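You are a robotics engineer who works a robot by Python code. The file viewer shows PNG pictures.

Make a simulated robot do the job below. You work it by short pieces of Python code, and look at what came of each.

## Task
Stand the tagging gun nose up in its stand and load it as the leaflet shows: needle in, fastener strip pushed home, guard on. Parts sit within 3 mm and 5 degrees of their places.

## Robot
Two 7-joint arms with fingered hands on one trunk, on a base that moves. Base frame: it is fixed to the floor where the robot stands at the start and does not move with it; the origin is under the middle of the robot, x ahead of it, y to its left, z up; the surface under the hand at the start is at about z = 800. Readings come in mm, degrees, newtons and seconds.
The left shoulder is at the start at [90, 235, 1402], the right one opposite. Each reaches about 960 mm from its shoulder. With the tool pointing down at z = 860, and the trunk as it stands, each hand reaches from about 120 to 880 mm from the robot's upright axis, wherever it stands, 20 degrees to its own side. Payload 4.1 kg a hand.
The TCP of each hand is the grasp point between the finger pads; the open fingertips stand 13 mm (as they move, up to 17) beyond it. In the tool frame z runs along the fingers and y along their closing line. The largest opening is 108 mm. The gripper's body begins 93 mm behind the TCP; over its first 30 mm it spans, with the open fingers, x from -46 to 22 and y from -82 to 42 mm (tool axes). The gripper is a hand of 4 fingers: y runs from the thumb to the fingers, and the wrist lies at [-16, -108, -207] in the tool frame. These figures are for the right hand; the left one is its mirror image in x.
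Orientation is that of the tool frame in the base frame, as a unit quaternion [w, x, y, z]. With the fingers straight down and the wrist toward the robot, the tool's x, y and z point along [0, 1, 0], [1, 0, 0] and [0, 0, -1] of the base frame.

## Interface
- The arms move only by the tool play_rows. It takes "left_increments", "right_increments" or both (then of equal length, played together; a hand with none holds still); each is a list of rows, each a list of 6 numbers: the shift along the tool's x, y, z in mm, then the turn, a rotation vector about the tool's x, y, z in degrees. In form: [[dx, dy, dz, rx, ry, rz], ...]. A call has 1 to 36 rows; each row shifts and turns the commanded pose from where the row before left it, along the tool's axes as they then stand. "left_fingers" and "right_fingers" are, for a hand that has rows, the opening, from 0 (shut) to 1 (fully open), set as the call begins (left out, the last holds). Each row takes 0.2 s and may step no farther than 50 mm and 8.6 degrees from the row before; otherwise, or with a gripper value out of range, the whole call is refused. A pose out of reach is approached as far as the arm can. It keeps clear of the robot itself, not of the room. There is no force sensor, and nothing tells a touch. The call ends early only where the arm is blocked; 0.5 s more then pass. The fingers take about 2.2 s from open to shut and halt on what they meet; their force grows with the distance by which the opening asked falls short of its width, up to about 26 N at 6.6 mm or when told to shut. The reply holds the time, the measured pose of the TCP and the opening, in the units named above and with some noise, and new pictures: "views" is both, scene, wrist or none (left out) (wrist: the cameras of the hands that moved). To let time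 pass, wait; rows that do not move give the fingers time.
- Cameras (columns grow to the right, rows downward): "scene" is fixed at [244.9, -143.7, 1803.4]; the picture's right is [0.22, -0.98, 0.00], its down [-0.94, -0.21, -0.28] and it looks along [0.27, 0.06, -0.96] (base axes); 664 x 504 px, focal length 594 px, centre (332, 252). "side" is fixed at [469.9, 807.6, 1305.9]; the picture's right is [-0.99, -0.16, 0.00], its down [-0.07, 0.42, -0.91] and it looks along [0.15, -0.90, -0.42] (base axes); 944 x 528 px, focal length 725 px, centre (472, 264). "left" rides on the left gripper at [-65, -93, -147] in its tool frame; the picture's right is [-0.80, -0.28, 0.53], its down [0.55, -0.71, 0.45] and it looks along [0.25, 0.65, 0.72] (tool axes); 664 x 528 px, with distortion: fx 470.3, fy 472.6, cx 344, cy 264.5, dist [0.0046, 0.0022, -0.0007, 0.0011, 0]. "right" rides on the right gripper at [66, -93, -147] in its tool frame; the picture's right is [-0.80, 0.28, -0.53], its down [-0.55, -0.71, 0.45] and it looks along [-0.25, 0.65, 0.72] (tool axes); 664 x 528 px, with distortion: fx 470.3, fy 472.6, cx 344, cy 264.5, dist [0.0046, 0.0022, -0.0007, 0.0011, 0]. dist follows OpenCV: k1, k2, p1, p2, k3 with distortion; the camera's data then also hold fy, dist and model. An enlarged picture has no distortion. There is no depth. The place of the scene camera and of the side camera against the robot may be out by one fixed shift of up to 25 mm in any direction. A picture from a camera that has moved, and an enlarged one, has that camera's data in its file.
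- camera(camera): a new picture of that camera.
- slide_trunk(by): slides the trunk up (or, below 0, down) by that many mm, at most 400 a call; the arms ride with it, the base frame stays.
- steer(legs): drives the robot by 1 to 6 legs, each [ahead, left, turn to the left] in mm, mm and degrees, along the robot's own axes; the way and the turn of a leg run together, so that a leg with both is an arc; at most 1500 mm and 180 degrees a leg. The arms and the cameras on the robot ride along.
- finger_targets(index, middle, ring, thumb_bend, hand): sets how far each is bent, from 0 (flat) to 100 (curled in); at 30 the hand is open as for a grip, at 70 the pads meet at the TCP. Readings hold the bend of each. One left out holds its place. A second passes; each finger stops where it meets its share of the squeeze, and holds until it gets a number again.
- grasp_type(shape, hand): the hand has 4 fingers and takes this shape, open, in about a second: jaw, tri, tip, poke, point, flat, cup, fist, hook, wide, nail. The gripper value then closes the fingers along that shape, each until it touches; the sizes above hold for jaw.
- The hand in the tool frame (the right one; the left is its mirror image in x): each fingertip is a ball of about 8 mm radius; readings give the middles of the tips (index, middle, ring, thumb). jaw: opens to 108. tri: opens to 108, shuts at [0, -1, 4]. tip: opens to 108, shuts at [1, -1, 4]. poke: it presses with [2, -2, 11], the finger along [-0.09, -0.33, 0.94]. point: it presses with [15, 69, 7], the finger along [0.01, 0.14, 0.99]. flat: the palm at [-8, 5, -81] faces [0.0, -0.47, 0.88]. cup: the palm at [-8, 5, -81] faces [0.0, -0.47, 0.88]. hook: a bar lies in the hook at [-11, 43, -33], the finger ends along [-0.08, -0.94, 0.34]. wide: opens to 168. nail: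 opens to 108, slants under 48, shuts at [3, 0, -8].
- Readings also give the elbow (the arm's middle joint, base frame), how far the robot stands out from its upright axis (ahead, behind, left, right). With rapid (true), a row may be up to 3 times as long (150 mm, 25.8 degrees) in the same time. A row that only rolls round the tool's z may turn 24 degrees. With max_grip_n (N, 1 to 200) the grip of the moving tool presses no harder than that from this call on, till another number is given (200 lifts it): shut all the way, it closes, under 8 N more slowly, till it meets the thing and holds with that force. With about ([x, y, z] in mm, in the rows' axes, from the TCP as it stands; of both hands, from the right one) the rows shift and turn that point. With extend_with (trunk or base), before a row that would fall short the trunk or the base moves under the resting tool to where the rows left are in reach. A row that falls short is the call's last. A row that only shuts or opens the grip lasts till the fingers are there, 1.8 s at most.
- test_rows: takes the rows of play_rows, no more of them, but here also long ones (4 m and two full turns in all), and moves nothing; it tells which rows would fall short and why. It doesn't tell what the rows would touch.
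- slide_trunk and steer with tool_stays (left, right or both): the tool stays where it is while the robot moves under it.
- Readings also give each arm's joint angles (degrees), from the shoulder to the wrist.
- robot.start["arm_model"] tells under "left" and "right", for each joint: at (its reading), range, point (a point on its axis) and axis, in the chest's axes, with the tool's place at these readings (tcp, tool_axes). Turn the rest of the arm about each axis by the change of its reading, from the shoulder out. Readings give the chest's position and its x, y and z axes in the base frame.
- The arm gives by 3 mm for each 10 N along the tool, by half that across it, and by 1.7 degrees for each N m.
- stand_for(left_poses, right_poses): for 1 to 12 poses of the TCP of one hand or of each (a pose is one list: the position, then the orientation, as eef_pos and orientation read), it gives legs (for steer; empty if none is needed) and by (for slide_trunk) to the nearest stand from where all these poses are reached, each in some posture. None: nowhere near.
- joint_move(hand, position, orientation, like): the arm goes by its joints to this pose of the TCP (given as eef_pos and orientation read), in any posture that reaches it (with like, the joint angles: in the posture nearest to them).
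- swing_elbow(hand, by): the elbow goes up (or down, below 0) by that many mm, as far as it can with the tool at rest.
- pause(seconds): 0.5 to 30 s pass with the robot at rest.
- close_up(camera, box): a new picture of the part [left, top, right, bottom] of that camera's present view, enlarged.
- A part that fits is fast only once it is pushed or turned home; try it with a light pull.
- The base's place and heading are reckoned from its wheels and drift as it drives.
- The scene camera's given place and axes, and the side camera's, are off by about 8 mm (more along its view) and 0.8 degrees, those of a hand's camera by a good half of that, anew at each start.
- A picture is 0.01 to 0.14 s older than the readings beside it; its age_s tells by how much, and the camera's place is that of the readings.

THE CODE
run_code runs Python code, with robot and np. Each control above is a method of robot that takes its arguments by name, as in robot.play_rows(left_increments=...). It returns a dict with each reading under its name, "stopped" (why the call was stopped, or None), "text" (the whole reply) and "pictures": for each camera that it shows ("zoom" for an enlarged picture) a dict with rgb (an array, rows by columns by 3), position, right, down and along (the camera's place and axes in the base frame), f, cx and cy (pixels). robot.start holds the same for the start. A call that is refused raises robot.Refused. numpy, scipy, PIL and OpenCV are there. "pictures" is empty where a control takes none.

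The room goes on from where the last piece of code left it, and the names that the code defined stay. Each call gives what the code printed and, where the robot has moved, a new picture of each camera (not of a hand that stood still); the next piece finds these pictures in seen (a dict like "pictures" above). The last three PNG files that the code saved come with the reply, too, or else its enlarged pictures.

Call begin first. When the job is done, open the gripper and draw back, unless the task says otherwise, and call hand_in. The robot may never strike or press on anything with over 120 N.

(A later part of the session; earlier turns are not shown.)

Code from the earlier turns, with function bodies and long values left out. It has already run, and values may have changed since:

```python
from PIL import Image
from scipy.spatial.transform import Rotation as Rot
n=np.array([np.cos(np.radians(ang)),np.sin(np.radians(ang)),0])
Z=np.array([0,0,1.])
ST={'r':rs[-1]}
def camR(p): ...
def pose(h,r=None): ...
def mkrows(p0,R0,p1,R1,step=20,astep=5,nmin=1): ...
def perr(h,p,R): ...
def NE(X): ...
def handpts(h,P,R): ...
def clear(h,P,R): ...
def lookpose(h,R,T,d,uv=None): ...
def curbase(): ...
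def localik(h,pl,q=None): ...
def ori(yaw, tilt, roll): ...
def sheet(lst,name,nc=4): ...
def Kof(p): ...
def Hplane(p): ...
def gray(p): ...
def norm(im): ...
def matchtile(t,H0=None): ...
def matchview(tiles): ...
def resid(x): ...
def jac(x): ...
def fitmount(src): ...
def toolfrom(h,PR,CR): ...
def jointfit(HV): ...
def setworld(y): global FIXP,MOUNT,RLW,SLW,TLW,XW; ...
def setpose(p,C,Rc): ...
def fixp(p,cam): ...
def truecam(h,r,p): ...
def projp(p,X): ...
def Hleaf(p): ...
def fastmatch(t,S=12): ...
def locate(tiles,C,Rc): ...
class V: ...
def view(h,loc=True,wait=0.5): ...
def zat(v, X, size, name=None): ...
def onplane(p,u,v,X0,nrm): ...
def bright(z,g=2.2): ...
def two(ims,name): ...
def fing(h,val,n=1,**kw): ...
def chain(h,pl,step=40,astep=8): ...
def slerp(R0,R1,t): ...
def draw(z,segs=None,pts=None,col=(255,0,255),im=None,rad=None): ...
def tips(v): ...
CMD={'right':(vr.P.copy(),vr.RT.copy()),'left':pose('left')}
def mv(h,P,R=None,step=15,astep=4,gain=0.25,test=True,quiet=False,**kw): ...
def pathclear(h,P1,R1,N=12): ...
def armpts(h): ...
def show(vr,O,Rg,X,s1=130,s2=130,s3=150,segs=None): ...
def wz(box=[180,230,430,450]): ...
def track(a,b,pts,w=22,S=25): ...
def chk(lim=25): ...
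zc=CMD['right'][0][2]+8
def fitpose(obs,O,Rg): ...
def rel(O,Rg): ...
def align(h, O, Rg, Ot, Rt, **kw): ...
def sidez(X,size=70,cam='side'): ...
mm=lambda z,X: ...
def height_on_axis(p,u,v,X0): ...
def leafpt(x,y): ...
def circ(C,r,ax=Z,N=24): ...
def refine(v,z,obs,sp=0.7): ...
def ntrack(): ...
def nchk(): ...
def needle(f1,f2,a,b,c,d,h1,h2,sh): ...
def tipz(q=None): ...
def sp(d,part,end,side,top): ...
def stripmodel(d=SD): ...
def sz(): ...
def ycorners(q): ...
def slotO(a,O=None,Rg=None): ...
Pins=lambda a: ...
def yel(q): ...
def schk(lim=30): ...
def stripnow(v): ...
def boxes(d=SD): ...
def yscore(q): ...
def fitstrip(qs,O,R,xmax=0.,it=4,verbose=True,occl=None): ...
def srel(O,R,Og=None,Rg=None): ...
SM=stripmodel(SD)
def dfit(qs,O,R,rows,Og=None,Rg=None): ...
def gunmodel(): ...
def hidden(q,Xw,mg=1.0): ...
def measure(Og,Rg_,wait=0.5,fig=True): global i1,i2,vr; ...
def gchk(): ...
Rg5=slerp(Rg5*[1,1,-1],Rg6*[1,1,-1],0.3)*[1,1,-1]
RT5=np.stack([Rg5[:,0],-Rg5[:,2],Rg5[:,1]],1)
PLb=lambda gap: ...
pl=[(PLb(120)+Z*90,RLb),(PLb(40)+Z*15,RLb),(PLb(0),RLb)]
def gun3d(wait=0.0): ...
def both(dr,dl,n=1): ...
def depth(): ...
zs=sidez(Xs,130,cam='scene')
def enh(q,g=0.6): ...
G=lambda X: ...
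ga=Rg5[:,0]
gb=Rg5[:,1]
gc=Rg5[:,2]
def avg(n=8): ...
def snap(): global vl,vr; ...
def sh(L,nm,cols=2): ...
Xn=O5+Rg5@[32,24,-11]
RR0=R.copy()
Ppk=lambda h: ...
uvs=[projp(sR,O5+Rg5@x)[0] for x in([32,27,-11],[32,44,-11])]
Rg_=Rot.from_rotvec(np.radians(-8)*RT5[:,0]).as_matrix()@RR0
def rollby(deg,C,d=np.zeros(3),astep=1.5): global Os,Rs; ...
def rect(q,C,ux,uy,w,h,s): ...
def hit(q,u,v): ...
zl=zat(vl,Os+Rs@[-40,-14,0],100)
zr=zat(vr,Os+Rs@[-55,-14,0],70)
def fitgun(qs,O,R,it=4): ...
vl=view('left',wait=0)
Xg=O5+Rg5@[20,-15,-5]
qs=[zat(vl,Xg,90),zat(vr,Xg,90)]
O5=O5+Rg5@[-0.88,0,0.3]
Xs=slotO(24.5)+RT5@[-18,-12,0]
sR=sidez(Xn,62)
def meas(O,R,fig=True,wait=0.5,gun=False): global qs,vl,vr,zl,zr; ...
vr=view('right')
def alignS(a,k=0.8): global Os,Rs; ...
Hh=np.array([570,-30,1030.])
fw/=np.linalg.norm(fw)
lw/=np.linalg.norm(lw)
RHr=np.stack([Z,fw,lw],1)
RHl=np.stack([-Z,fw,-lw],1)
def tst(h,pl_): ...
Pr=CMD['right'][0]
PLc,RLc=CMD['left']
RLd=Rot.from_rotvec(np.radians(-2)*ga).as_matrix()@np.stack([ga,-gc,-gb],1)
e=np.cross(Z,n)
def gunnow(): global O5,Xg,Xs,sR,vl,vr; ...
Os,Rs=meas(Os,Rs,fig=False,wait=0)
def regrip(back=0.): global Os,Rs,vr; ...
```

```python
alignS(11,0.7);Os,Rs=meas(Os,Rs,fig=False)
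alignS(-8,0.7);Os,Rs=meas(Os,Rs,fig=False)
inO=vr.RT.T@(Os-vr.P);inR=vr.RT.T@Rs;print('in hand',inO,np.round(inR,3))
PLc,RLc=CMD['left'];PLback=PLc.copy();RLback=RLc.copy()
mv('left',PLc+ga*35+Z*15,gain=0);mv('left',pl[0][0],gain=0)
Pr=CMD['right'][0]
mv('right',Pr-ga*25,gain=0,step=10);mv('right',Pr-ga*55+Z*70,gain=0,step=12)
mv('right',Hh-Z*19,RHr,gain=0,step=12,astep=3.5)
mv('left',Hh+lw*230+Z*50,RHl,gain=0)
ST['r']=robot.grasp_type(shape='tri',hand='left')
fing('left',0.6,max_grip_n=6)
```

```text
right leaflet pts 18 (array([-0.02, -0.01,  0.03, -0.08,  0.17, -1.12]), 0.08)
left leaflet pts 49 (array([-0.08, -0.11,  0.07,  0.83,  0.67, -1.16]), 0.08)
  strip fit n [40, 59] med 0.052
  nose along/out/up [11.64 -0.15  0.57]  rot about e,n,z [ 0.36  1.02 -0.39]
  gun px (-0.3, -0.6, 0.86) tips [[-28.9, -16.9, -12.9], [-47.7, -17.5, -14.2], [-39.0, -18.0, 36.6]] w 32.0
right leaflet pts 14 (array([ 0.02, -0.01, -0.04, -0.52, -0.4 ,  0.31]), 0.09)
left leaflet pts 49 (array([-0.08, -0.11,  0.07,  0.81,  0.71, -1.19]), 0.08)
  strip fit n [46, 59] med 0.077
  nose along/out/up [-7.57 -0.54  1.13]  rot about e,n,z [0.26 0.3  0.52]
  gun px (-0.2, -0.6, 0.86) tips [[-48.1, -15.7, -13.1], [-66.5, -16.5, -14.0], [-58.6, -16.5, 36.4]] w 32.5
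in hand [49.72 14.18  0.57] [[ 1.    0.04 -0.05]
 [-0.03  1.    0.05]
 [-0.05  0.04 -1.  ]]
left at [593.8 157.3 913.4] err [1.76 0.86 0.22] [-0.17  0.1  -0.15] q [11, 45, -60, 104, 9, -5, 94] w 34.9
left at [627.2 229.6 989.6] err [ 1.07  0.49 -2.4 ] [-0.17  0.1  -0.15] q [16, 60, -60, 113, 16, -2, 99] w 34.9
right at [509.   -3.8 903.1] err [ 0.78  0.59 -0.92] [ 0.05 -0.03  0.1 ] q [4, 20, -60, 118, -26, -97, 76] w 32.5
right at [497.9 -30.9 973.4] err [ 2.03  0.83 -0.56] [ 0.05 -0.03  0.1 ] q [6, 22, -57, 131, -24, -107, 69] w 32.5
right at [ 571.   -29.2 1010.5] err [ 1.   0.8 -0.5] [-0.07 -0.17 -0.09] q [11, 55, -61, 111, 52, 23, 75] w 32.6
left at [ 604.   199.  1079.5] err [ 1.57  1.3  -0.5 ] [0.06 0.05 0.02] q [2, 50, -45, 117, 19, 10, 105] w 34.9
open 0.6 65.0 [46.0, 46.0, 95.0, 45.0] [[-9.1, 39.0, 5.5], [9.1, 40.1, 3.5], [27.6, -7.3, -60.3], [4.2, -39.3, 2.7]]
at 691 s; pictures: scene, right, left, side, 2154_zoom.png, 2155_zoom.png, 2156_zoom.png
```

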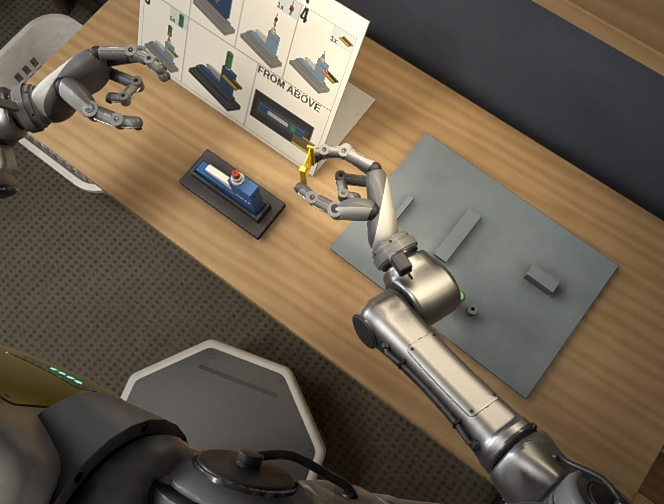

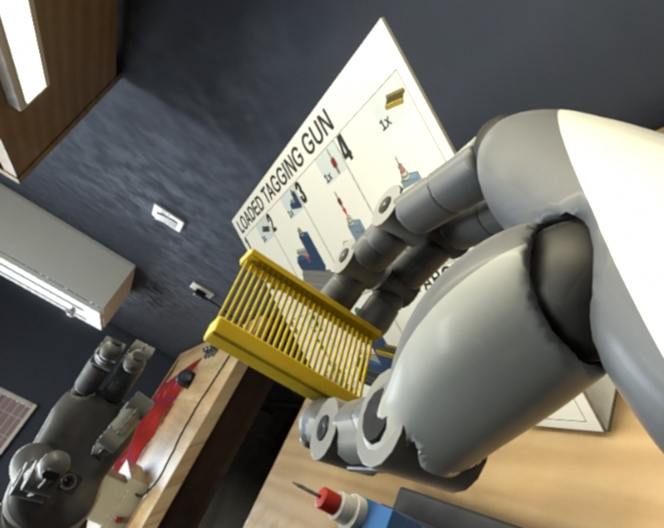

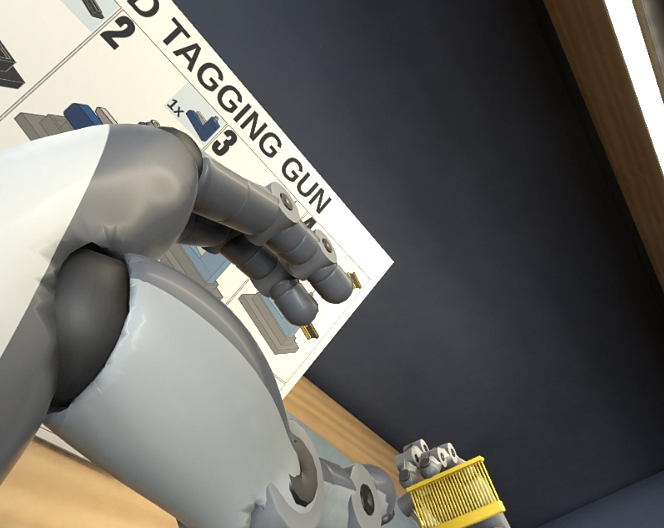

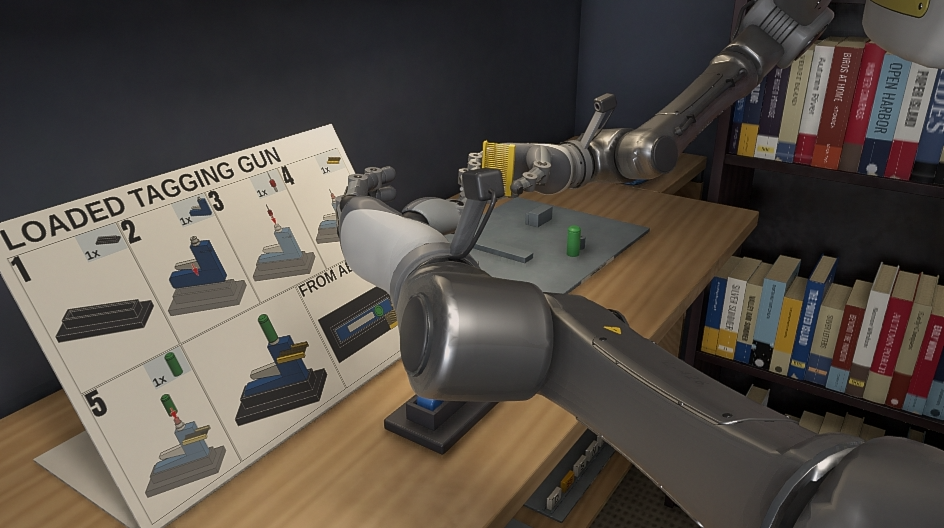

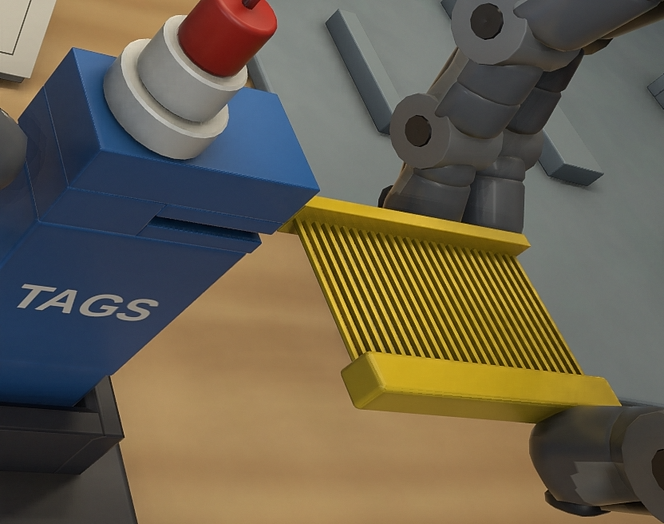

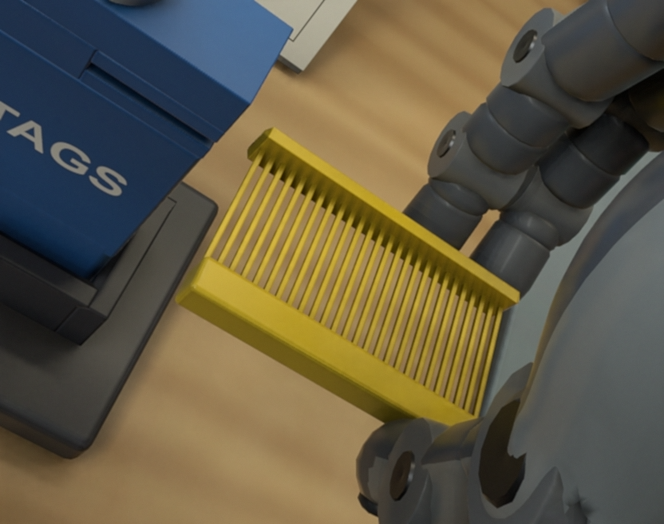

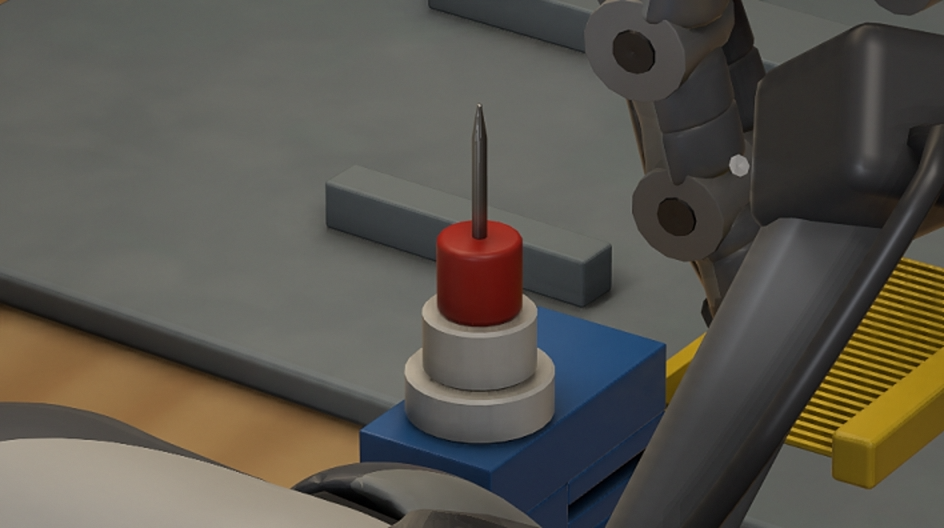

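```python
FL=np.diag([-1.,1,-1])
def stripR():
    v=view('right');return v,v.P+v.RT@inO,v.RT@inR
vr,Oh,Rh_=stripR()
Of,Rf=Oh+Rh_@[-61.8,0,0],Rh_@FL
inRL=Rot.from_rotvec([np.radians(-2.0),0,0]).as_matrix()@np.diag([1.,1,-1]);print(np.round(inRL,3))
inOL=np.array([49.5,16.3,2.6])
RLt=Rf@inRL.T;PLt=Of-RLt@inOL;print(PLt,np.round(RLt,2))
tst('left',[(PLt+lw*100+Z*10,RLt),(PLt,RLt)])
mv('left',PLt+lw*100+Z*10,RLt,gain=0);mv('left',PLt-RLt[:,2]*35,RLt,gain=0,step=10)
def look2(O,R,size=100):
    global vr,vl,zl,zr,qs
    vr=view('right');vl=view('left',wait=0);X=O+R@[-31,-16,0]
    zl=zat(vl,X,size);zr=zat(vr,X,size);qs=[zl,zr]
    TT=np.vstack([tips(vr)[[0,1,3]],tips(vl)[[0,1,3]]])
    for q,nm in((zl,'a.png'),(zr,'b.png')): Image.fromarray(draw(q,O+SM@R.T,TT,rad=7.5)).save(nm)
    print('tips in strip frame',np.round((TT-O)@R,1).tolist())
look2(Of,Rf,120)
```

```text
right leaflet pts 68 (array([ 0.06,  0.01,  0.03,  0.06, -0.12,  0.05]), 0.04)
[[ 1.    0.    0.  ]
 [ 0.    1.   -0.04]
 [ 0.   -0.04 -1.  ]]
[ 570.42  -25.19 1047.05] [[ 0.04  0.99 -0.13]
 [ 0.05 -0.13 -0.99]
 [-1.    0.03 -0.05]]
left every row is in reach
left fingertips at the last pose, as now bent (base frame): [[607.0, -36.0, 1058.0], [609.0, -34.0, 1040.0], [571.0, 37.0, 1023.0], [530.0, -23.0, 1042.0]]
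left at [ 585.9   74.7 1057. ] err [ 1.38  0.89 -0.05] [-0.01 -0.16  0.1 ] q [3, 30, -48, 114, 12, -4, 96] w 65.5
left at [ 574.9   10.6 1047.9] err [-0.05  1.13 -1.02] [-0.01 -0.16  0.1 ] q [3, 20, -49, 110, 9, -8, 93] w 65.5
right leaflet pts 67 (array([-0.  ,  0.01, -0.  ,  0.26,  0.84,  0.92]), 0.04)
left leaflet pts 14 (array([-0.02,  0.01,  0.04,  0.7 ,  0.49,  0.07]), 0.09)
tips in strip frame [[-20.4, 5.7, -0.1], [-2.7, 7.1, 0.4], [-11.0, -43.3, 0.7], [-59.1, 25.9, 32.5], [-40.2, 25.8, 34.6], [-44.9, -53.6, 38.0]]
at 697 s; pictures: scene, left, side, a.png, b.png
```

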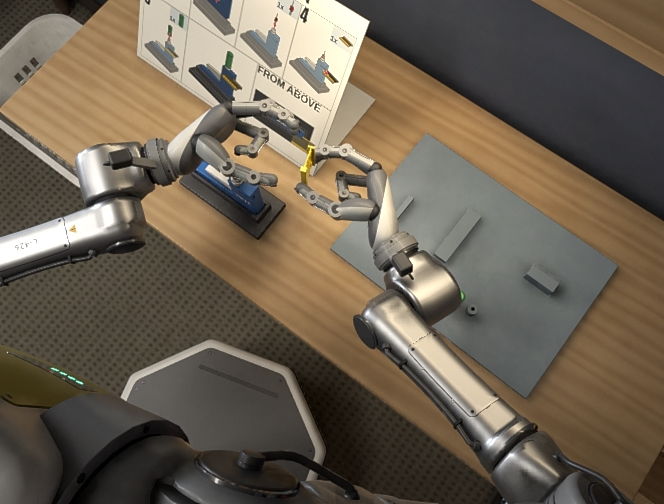

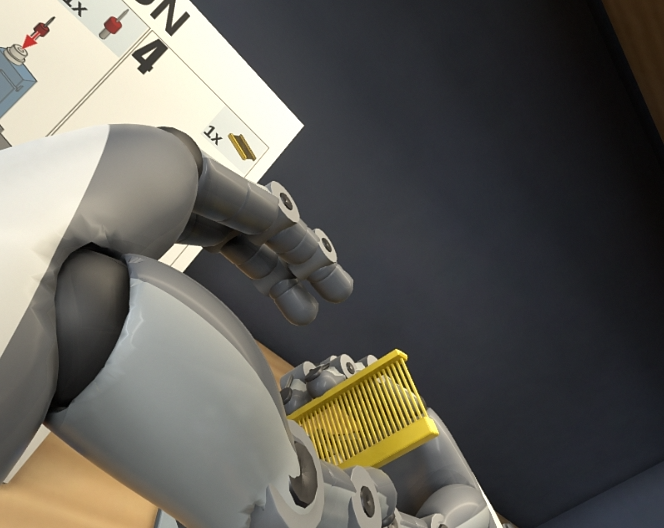

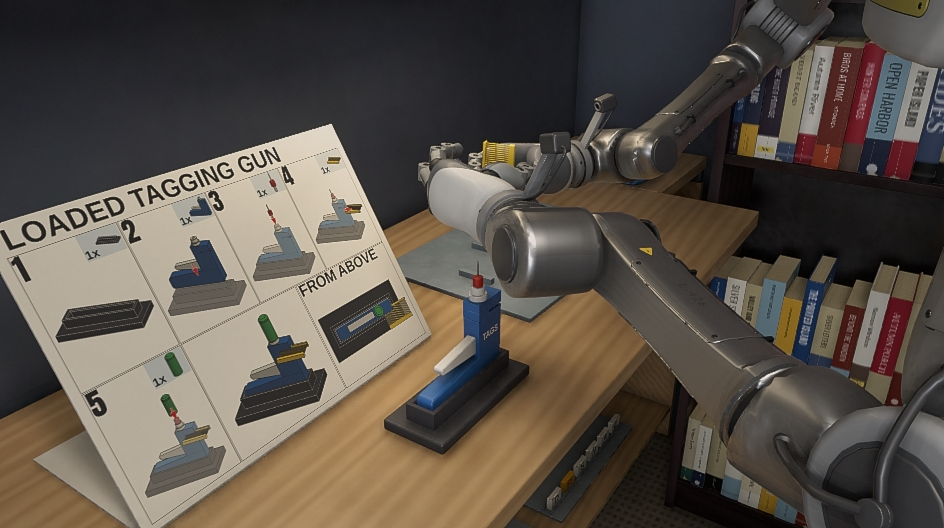

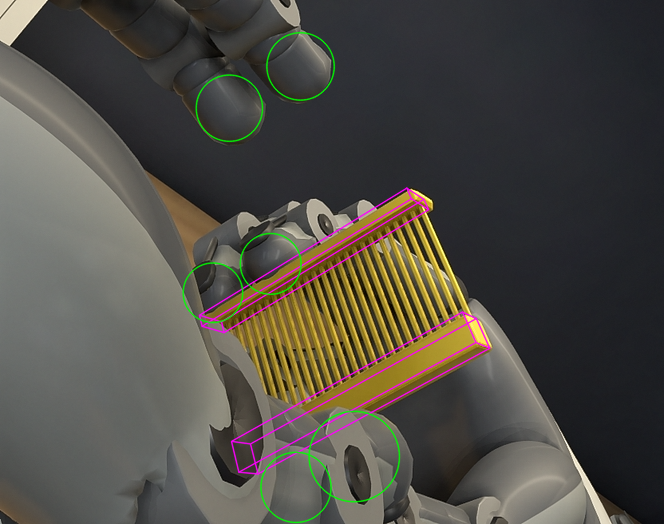

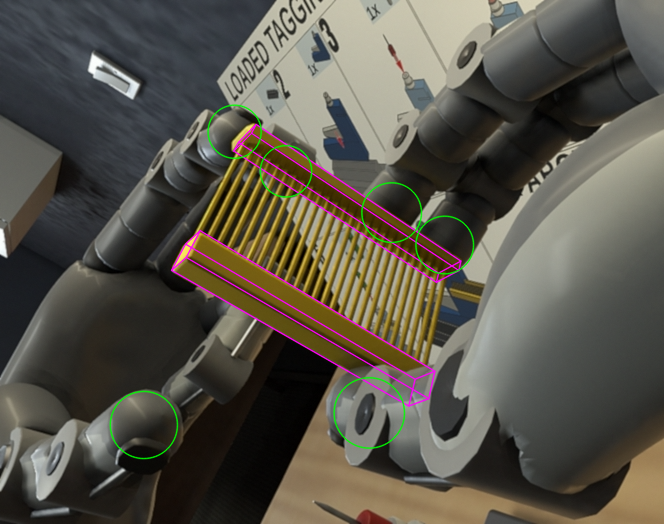

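```python
Of,Rf,rows=fitstrip(qs,Of,Rf,it=5,occl=lambda qi,bi,X:X[0]>-14 or (qi==0 and X[0]>-30))
inRL=Rot.from_rotvec([np.radians(2.0),0,0]).as_matrix()@np.diag([1.,1,-1])
RLt=Rf@inRL.T;PLt=Of-RLt@inOL
off=vl.P-CMD['left'][0];print(off,PLt)
mv('left',PLt-off-RLt[:,2]*20,RLt,gain=0,step=8,astep=2)
look2(Of,Rf,120);off=vl.P-CMD['left'][0];print(off)
mv('left',PLt-off,RLt,gain=0,step=6)
fing('left',0.45)
look2(Of,Rf,100)
```

```text
strip fit n [35, 50] med 0.09
[ 0.89  1.19 -0.19] [ 569.64  -26.82 1047.57]
left at [ 571.3   -7.1 1048.2] err [ 1.78  0.94 -0.36] [ 0.17 -0.07 -0.15] q [-2, 12, -47, 109, 4, -9, 89] w 65.5
right leaflet pts 65 (array([-0.01, -0.  , -0.  ,  0.35,  0.86,  0.93]), 0.04)
left leaflet pts 15 (array([-0.09,  0.08,  0.06, -0.09,  0.69, -0.3 ]), 0.08)
tips in strip frame [[-19.7, 5.9, 0.1], [-2.0, 7.1, 0.8], [-10.6, -43.2, 2.1], [-59.0, 23.6, 17.9], [-40.1, 23.3, 20.0], [-45.0, -56.1, 18.2]]
[ 1.12  1.34 -0.47]
left at [ 569.9  -26.7 1047.6] err [ 1.38  1.46 -0.44] [-0.06 -0.07 -0.16] q [-2, 9, -47, 108, 3, -10, 88] w 65.5
open 0.45 48.2 [52.0, 52.0, 95.0, 52.0] [[-9.1, 32.4, 4.5], [8.8, 32.6, 4.1], [27.6, -7.3, -60.3], [3.1, -33.1, 3.7]]
right leaflet pts 55 (array([-0.01, -0.  , -0.  ,  0.31,  0.84,  0.88]), 0.04)
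left leaflet pts 9 (array([0.01, 0.  , 0.07, 0.44, 1.06, 0.04]), 0.07)
tips in strip frame [[-19.6, 5.9, 0.2], [-1.9, 7.2, 0.8], [-10.5, -43.1, 2.1], [-58.6, 16.2, -1.3], [-40.7, 16.4, -0.9], [-46.4, -49.3, -2.7]]
at 701 s; pictures: scene, left, side, a.png, b.png
```

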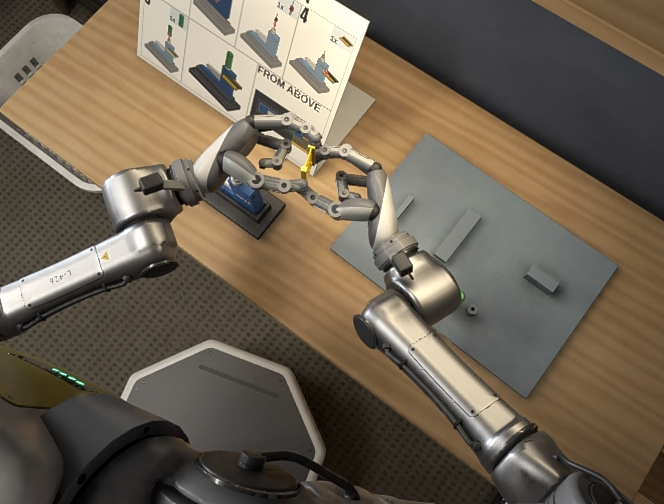

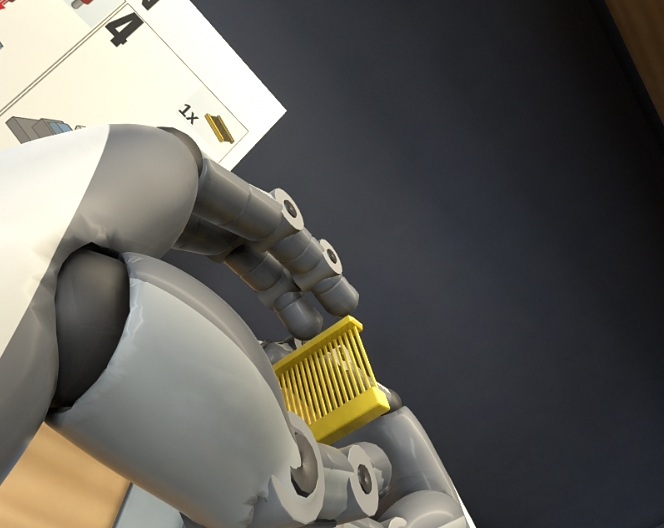

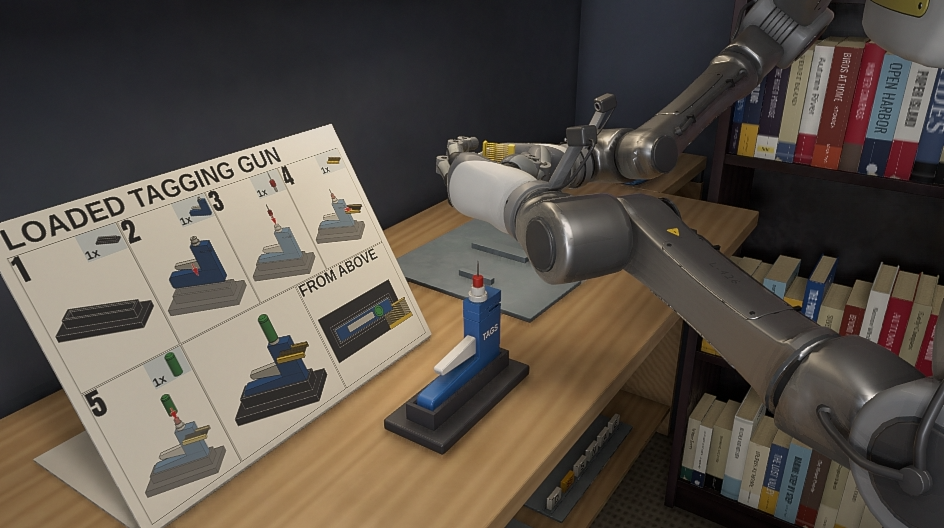

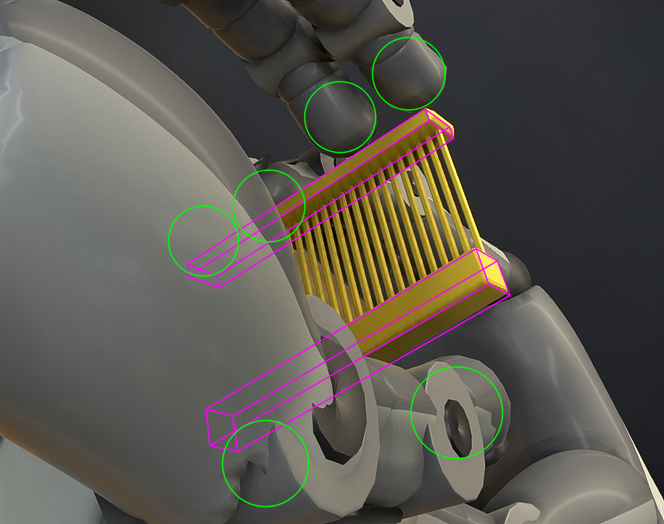

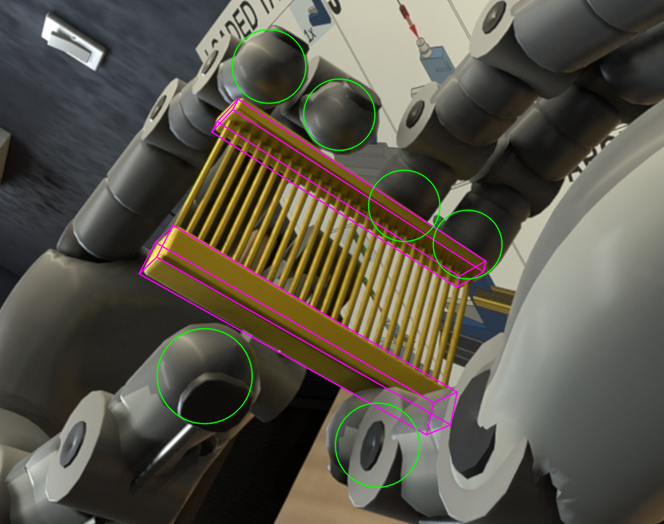

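```python
fing('left',0.0,max_grip_n=6)
ST['r']=robot.pause(seconds=1.0)
look2(Of,Rf,100);print(ST['r']['left_grip_width'],ST['r']['right_grip_width'],ST['r']['left_fingertips'])
```

```text
open 0.0 34.1 [59.0, 58.0, 96.0, 56.0] [[-10.5, 23.1, 4.1], [8.9, 23.2, 3.9], [27.3, -7.0, -62.4], [2.3, -27.6, 3.2]]
right leaflet pts 61 (array([-0.03, -0.03, -0.  ,  0.24,  0.89,  0.88]), 0.05)
left leaflet pts 9 (array([0.01, 0.01, 0.03, 0.43, 1.09, 0.22]), 0.06)
tips in strip frame [[-19.7, 5.9, 0.2], [-2.0, 7.2, 0.9], [-10.5, -43.2, 2.2], [-57.3, 6.5, -1.2], [-40.3, 6.7, -0.6], [-46.8, -42.2, -1.3]]
32.5 32.5 [[-7.8, 22.7, 4.1], [9.2, 22.9, 3.5], [26.1, -6.2, -71.4], [2.7, -25.9, 2.5]]
at 704 s; pictures: scene, left, side, a.png, b.png
```

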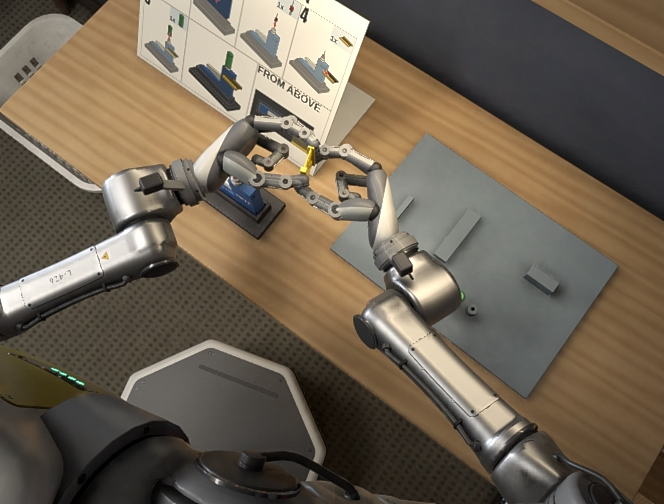

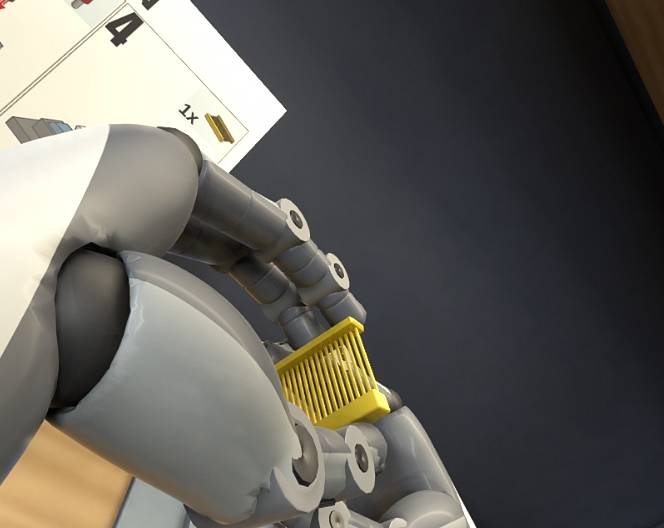

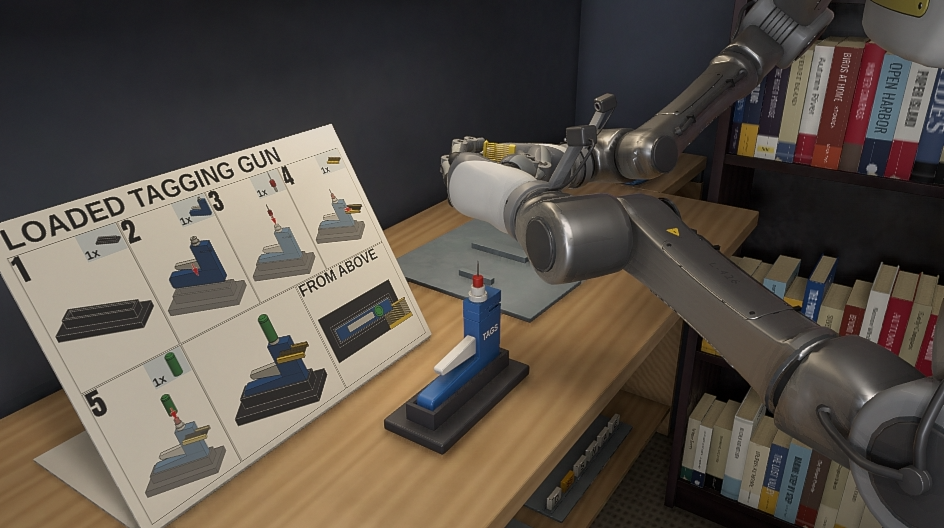

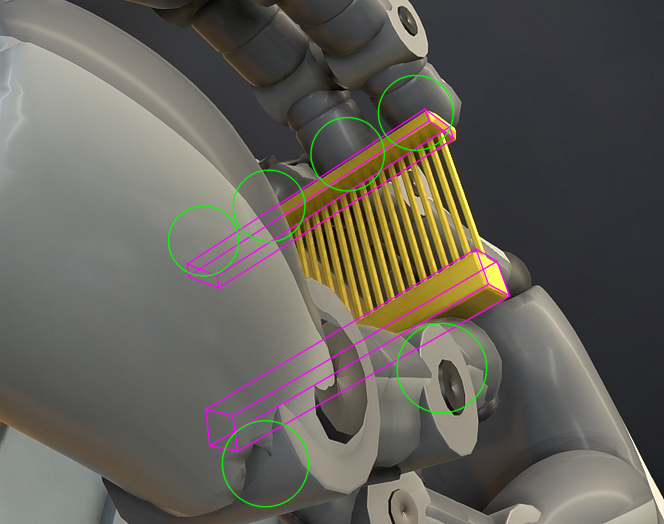

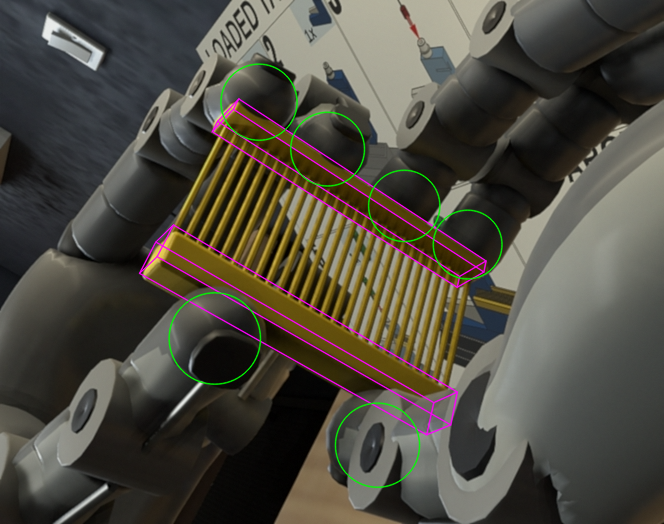

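```python
fing('right',0.55)
Pr,Rr=CMD['right']
mv('right',Pr-Rr[:,2]*40,gain=0,step=8)
look2(Of,Rf,110)
Of,Rf,rows=fitstrip(qs,Of,Rf,it=6,occl=lambda qi,bi,X:(qi==0 and X[0]>-28))
inOL2=vl.RT.T@(Of-vl.P);inRL2=vl.RT.T@Rf;print(inOL2,np.round(inRL2,3))
dfit(qs,Of,Rf,rows)
mv('right',Pr-Rr[:,2]*190+Z*10,gain=0)
Rli=RT5@inRL2.T;Pli=lambda a:slotO(a)-Rli@inOL2
tst('left',[(Pli(-60)+Z*90,Rli),(Pli(-40),Rli),(Pli(24),Rli)])
```

```text
open 0.55 59.0 [48.0, 48.0, 95.0, 48.0] [[10.3, 37.9, 3.8], [-9.7, 37.7, 5.4], [-27.0, -6.9, -60.5], [-3.7, -37.2, 3.9]]
right at [ 565.6  -68.9 1009.8] err [ 1.24  0.7  -1.2 ] [ 0.11 -0.12 -0.04] q [13, 60, -65, 109, 50, 29, 80] w 59.0
right leaflet pts 82 (array([ 0.02,  0.07, -0.04, -0.86, -0.1 ,  0.56]), 0.07)
left leaflet pts 9 (array([-0.08,  0.03,  0.1 ,  0.4 ,  1.03,  0.08]), 0.07)
tips in strip frame [[-22.5, 19.4, -39.7], [-2.5, 18.4, -38.9], [-11.5, -56.1, -35.0], [-57.3, 6.5, -1.3], [-40.3, 6.6, -0.7], [-46.7, -42.2, -1.3]]
  strip fit n [24, 57] med 0.083
[49.2  15.56  2.32] [[ 1.   -0.   -0.  ]
 [ 0.    1.    0.03]
 [-0.    0.03 -1.  ]]
right at [ 543.7 -216.9 1018.4] err [ 0.49  1.2  -2.6 ] [ 0.05 -0.06 -0.09] q [17, 72, -73, 96, 41, 51, 99] w 59.0
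left every row is in reach
left fingertips at the last pose, as now bent (base frame): [[550.0, 31.0, 898.0], [557.0, 47.0, 898.0], [537.0, 76.0, 972.0], [510.0, 61.0, 897.0]]
at 711 s; pictures: scene, right, side, a.png, b.png
```

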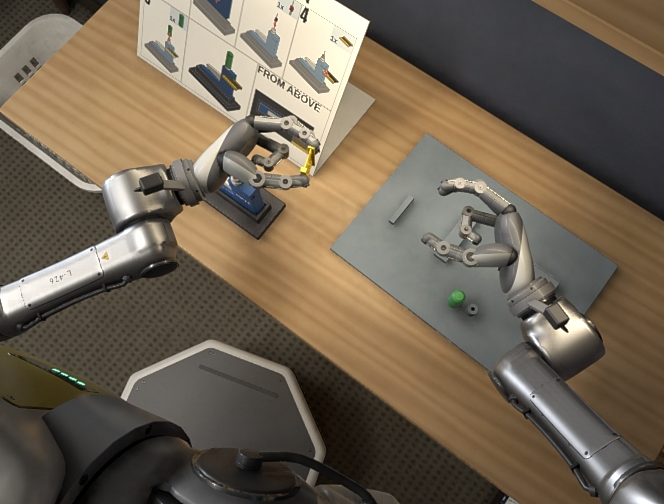

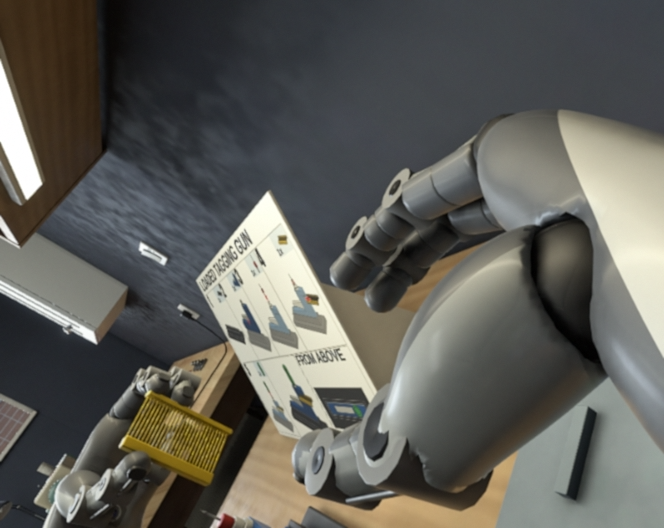

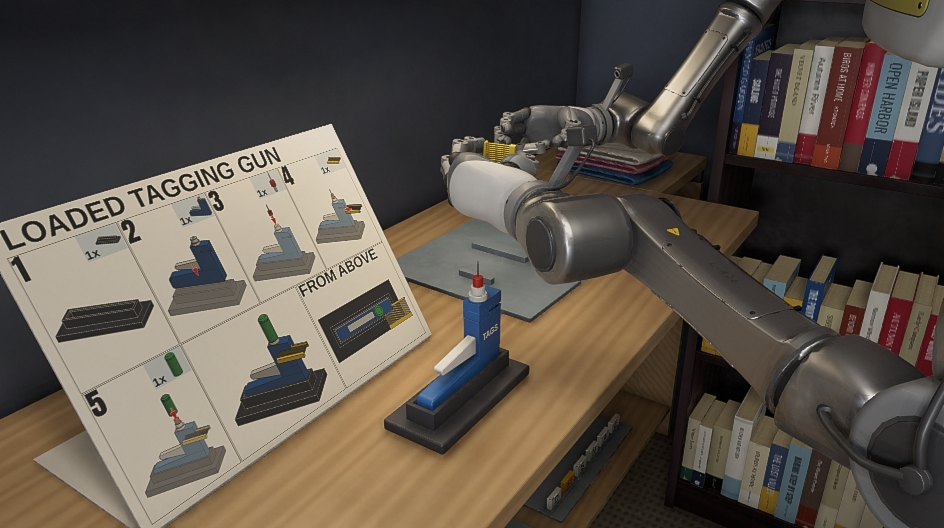

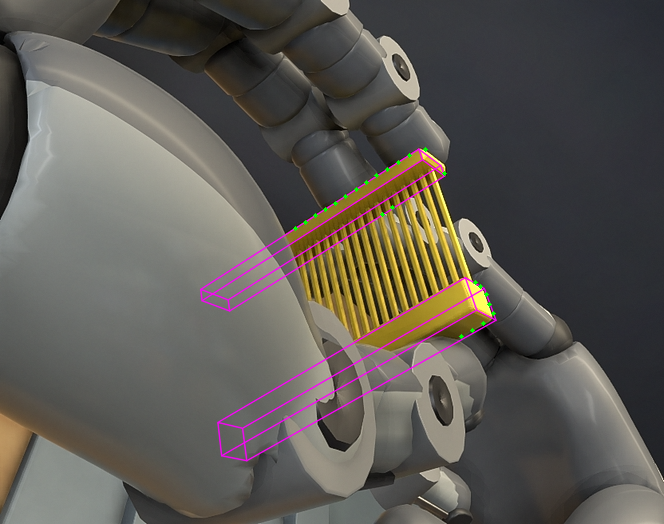

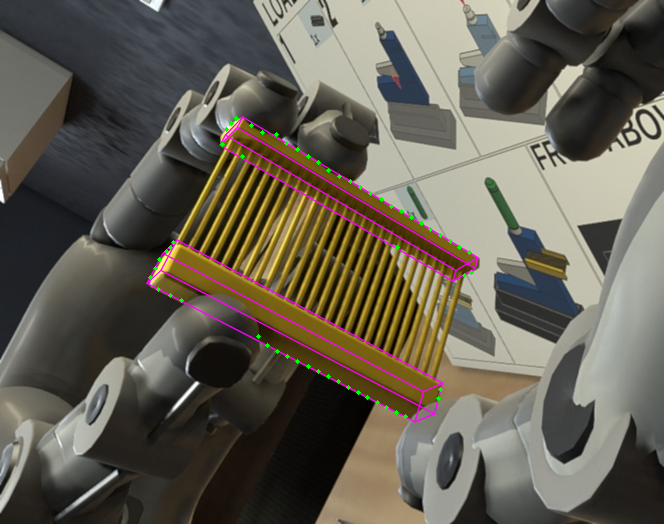

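```python
mv('left',Pli(-60)+Z*90,Rli,gain=0,step=12,astep=3.5)
mv('left',Pli(-40),Rli,gain=0,step=10)
mv('left',Pli(-20),Rli,gain=0,step=8)
def measL(O=None,R=None,fig=True,wait=0.5):
    global vl,zl,zs,qs,zc
    vl=view('left',wait=wait)
    if O is None: O,R=vl.P+vl.RT@inOL2,vl.RT@inRL2
    Xc=O+R@[-22,-14,0];zl=zat(vl,Xc,100);zs=sidez(Xc,75);qs=[zl,zs]
    O2,R2,rows=fitstrip(qs,O,R,it=6,occl=lambda qi,bi,X:hidden(qs[qi],O+R@X) or (qi==0 and X[0]>-28));srel(O2,R2)
    t=track(sR,sidez(Xn,62),uvs[:1],w=30,S=60)[0]
    print('  gun px',t,'tips',G(tips(vl)[[0,1,3]]).tolist(),'w',ST['r']['left_grip_width'],'in hand',np.round(vl.RT.T@(O2-vl.P),1))
    if fig: dfit(qs,O2,R2,rows)
    return O2,R2
sR=sidez(Xn,62)
Os,Rs=measL()
```

```text
left at [498.7 -27.2 992.5] err [-0.1   1.28  0.75] [0.   0.06 0.03] q [29, 5, -76, 115, -8, -101, 68] w 32.5
left at [506.7  -8.1 900.3] err [-0.33  2.16 -1.49] [-0.16  0.09  0.03] q [25, 10, -80, 106, -12, -86, 73] w 32.5
left at [515.1   9.2 902.2] err [-0.17  1.23  0.38] [-0.16  0.09  0.03] q [24, 13, -79, 108, -11, -86, 72] w 32.5
left leaflet pts 12 (array([-0.03,  0.04, -0.08,  0.82,  0.16,  0.03]), 0.09)
  strip fit n [28, 52] med 0.055
  nose along/out/up [-18.62   0.61  -0.92]  rot about e,n,z [ 1.41 -0.13 -0.65]
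  gun px (-0.0, -0.0, 1.0) tips [[-77.0, -17.0, -13.9], [-58.1, -17.1, -14.1], [-64.8, -17.4, 34.7]] w 32.9 in hand [48.7 16.5  3. ]
at 720 s; pictures: scene, left, side, a.png, b.png
```

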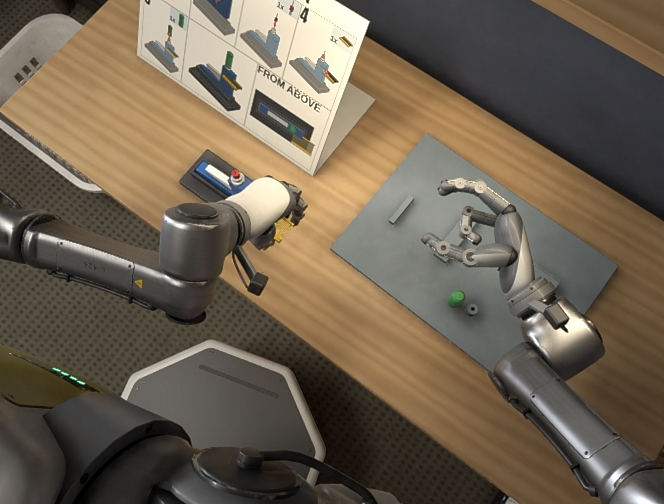

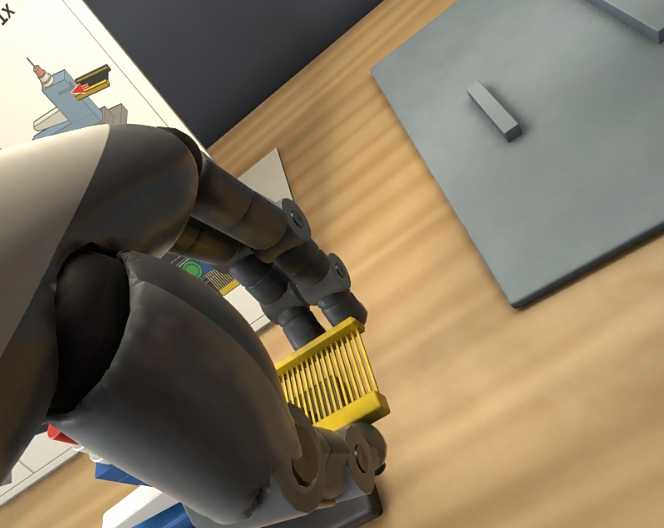

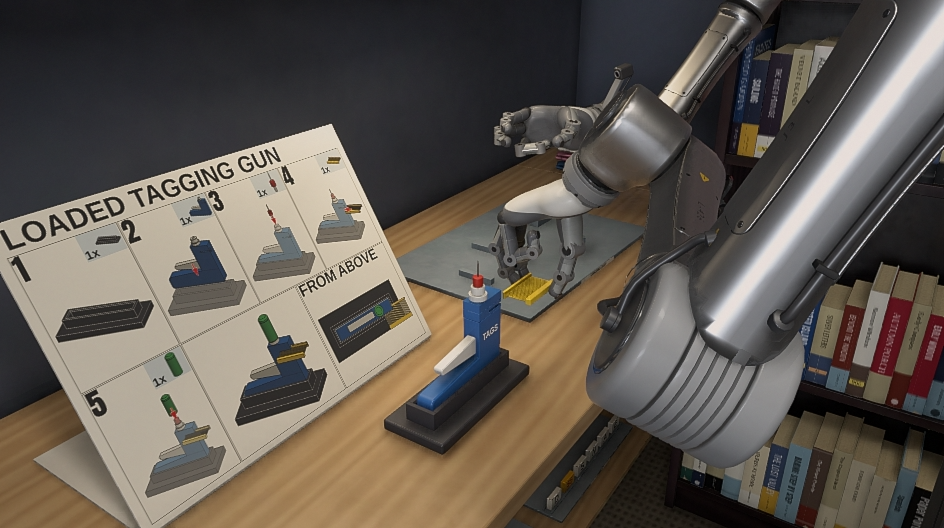

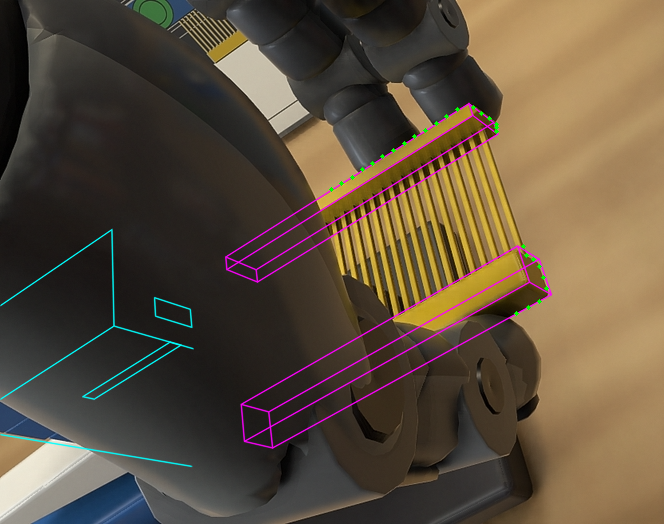

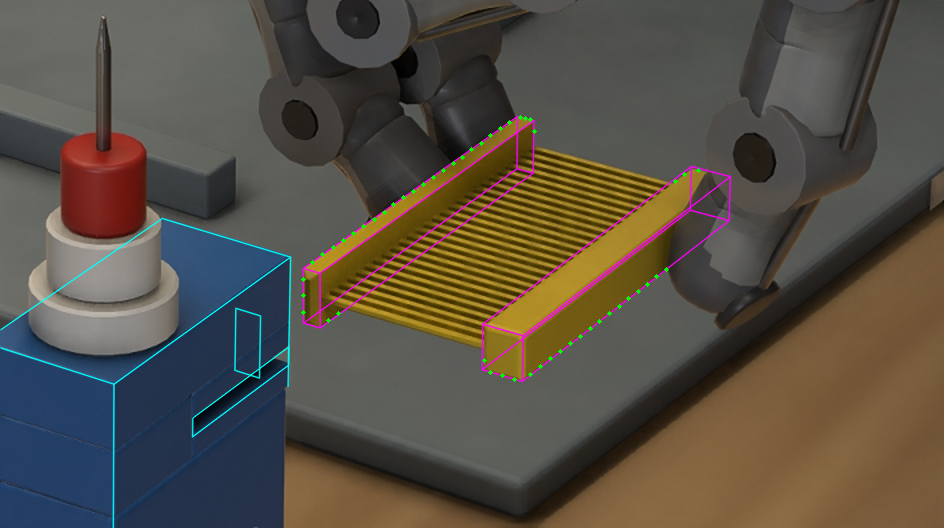

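```python
def alignL(a,k=0.8,step=1.5):
    global Os,Rs
    Rt=Rot.from_rotvec(Rot.from_matrix(RT5@Rs.T).as_rotvec()*k).as_matrix()@Rs
    dd=(slotO(a)-Os)@Rg5;dd[1:]*=k;Ot=Os+Rg5@dd
    align('left',Os,Rs,Ot,Rt,test=False,step=step,astep=0.6,quiet=True);Os,Rs=Ot,Rt
alignL(-7,0.9,3);Os,Rs=measL(Os,Rs,fig=False)
alignL(-3.5,0.8);Os,Rs=measL(Os,Rs)
```

```text
left leaflet pts 13 (array([-0.06,  0.01, -0.05,  0.52,  0.32,  0.26]), 0.05)
  strip fit n [27, 48] med 0.12
  nose along/out/up [-6.38  0.71 -0.78]  rot about e,n,z [ 0.56 -0.04 -0.13]
  gun px (0.0, -0.0, 1.0) tips [[-64.6, -17.1, -14.8], [-45.7, -17.1, -14.8], [-52.8, -18.4, 33.9]] w 32.9 in hand [48.6 16.3  2.9]
left leaflet pts 13 (array([-0.01,  0.04, -0.06,  0.68,  0.35, -0.33]), 0.05)
  strip fit n [27, 46] med 0.112
  nose along/out/up [-3.69  0.42 -0.09]  rot about e,n,z [ 0.05 -0.11 -0.19]
  gun px (0.0, 0.0, 1.0) tips [[-62.0, -16.0, -14.2], [-43.1, -16.0, -14.2], [-50.2, -17.7, 34.5]] w 32.9 in hand [48.7 16.6  3.3]
at 723 s; pictures: scene, left, side, a.png, b.png
```

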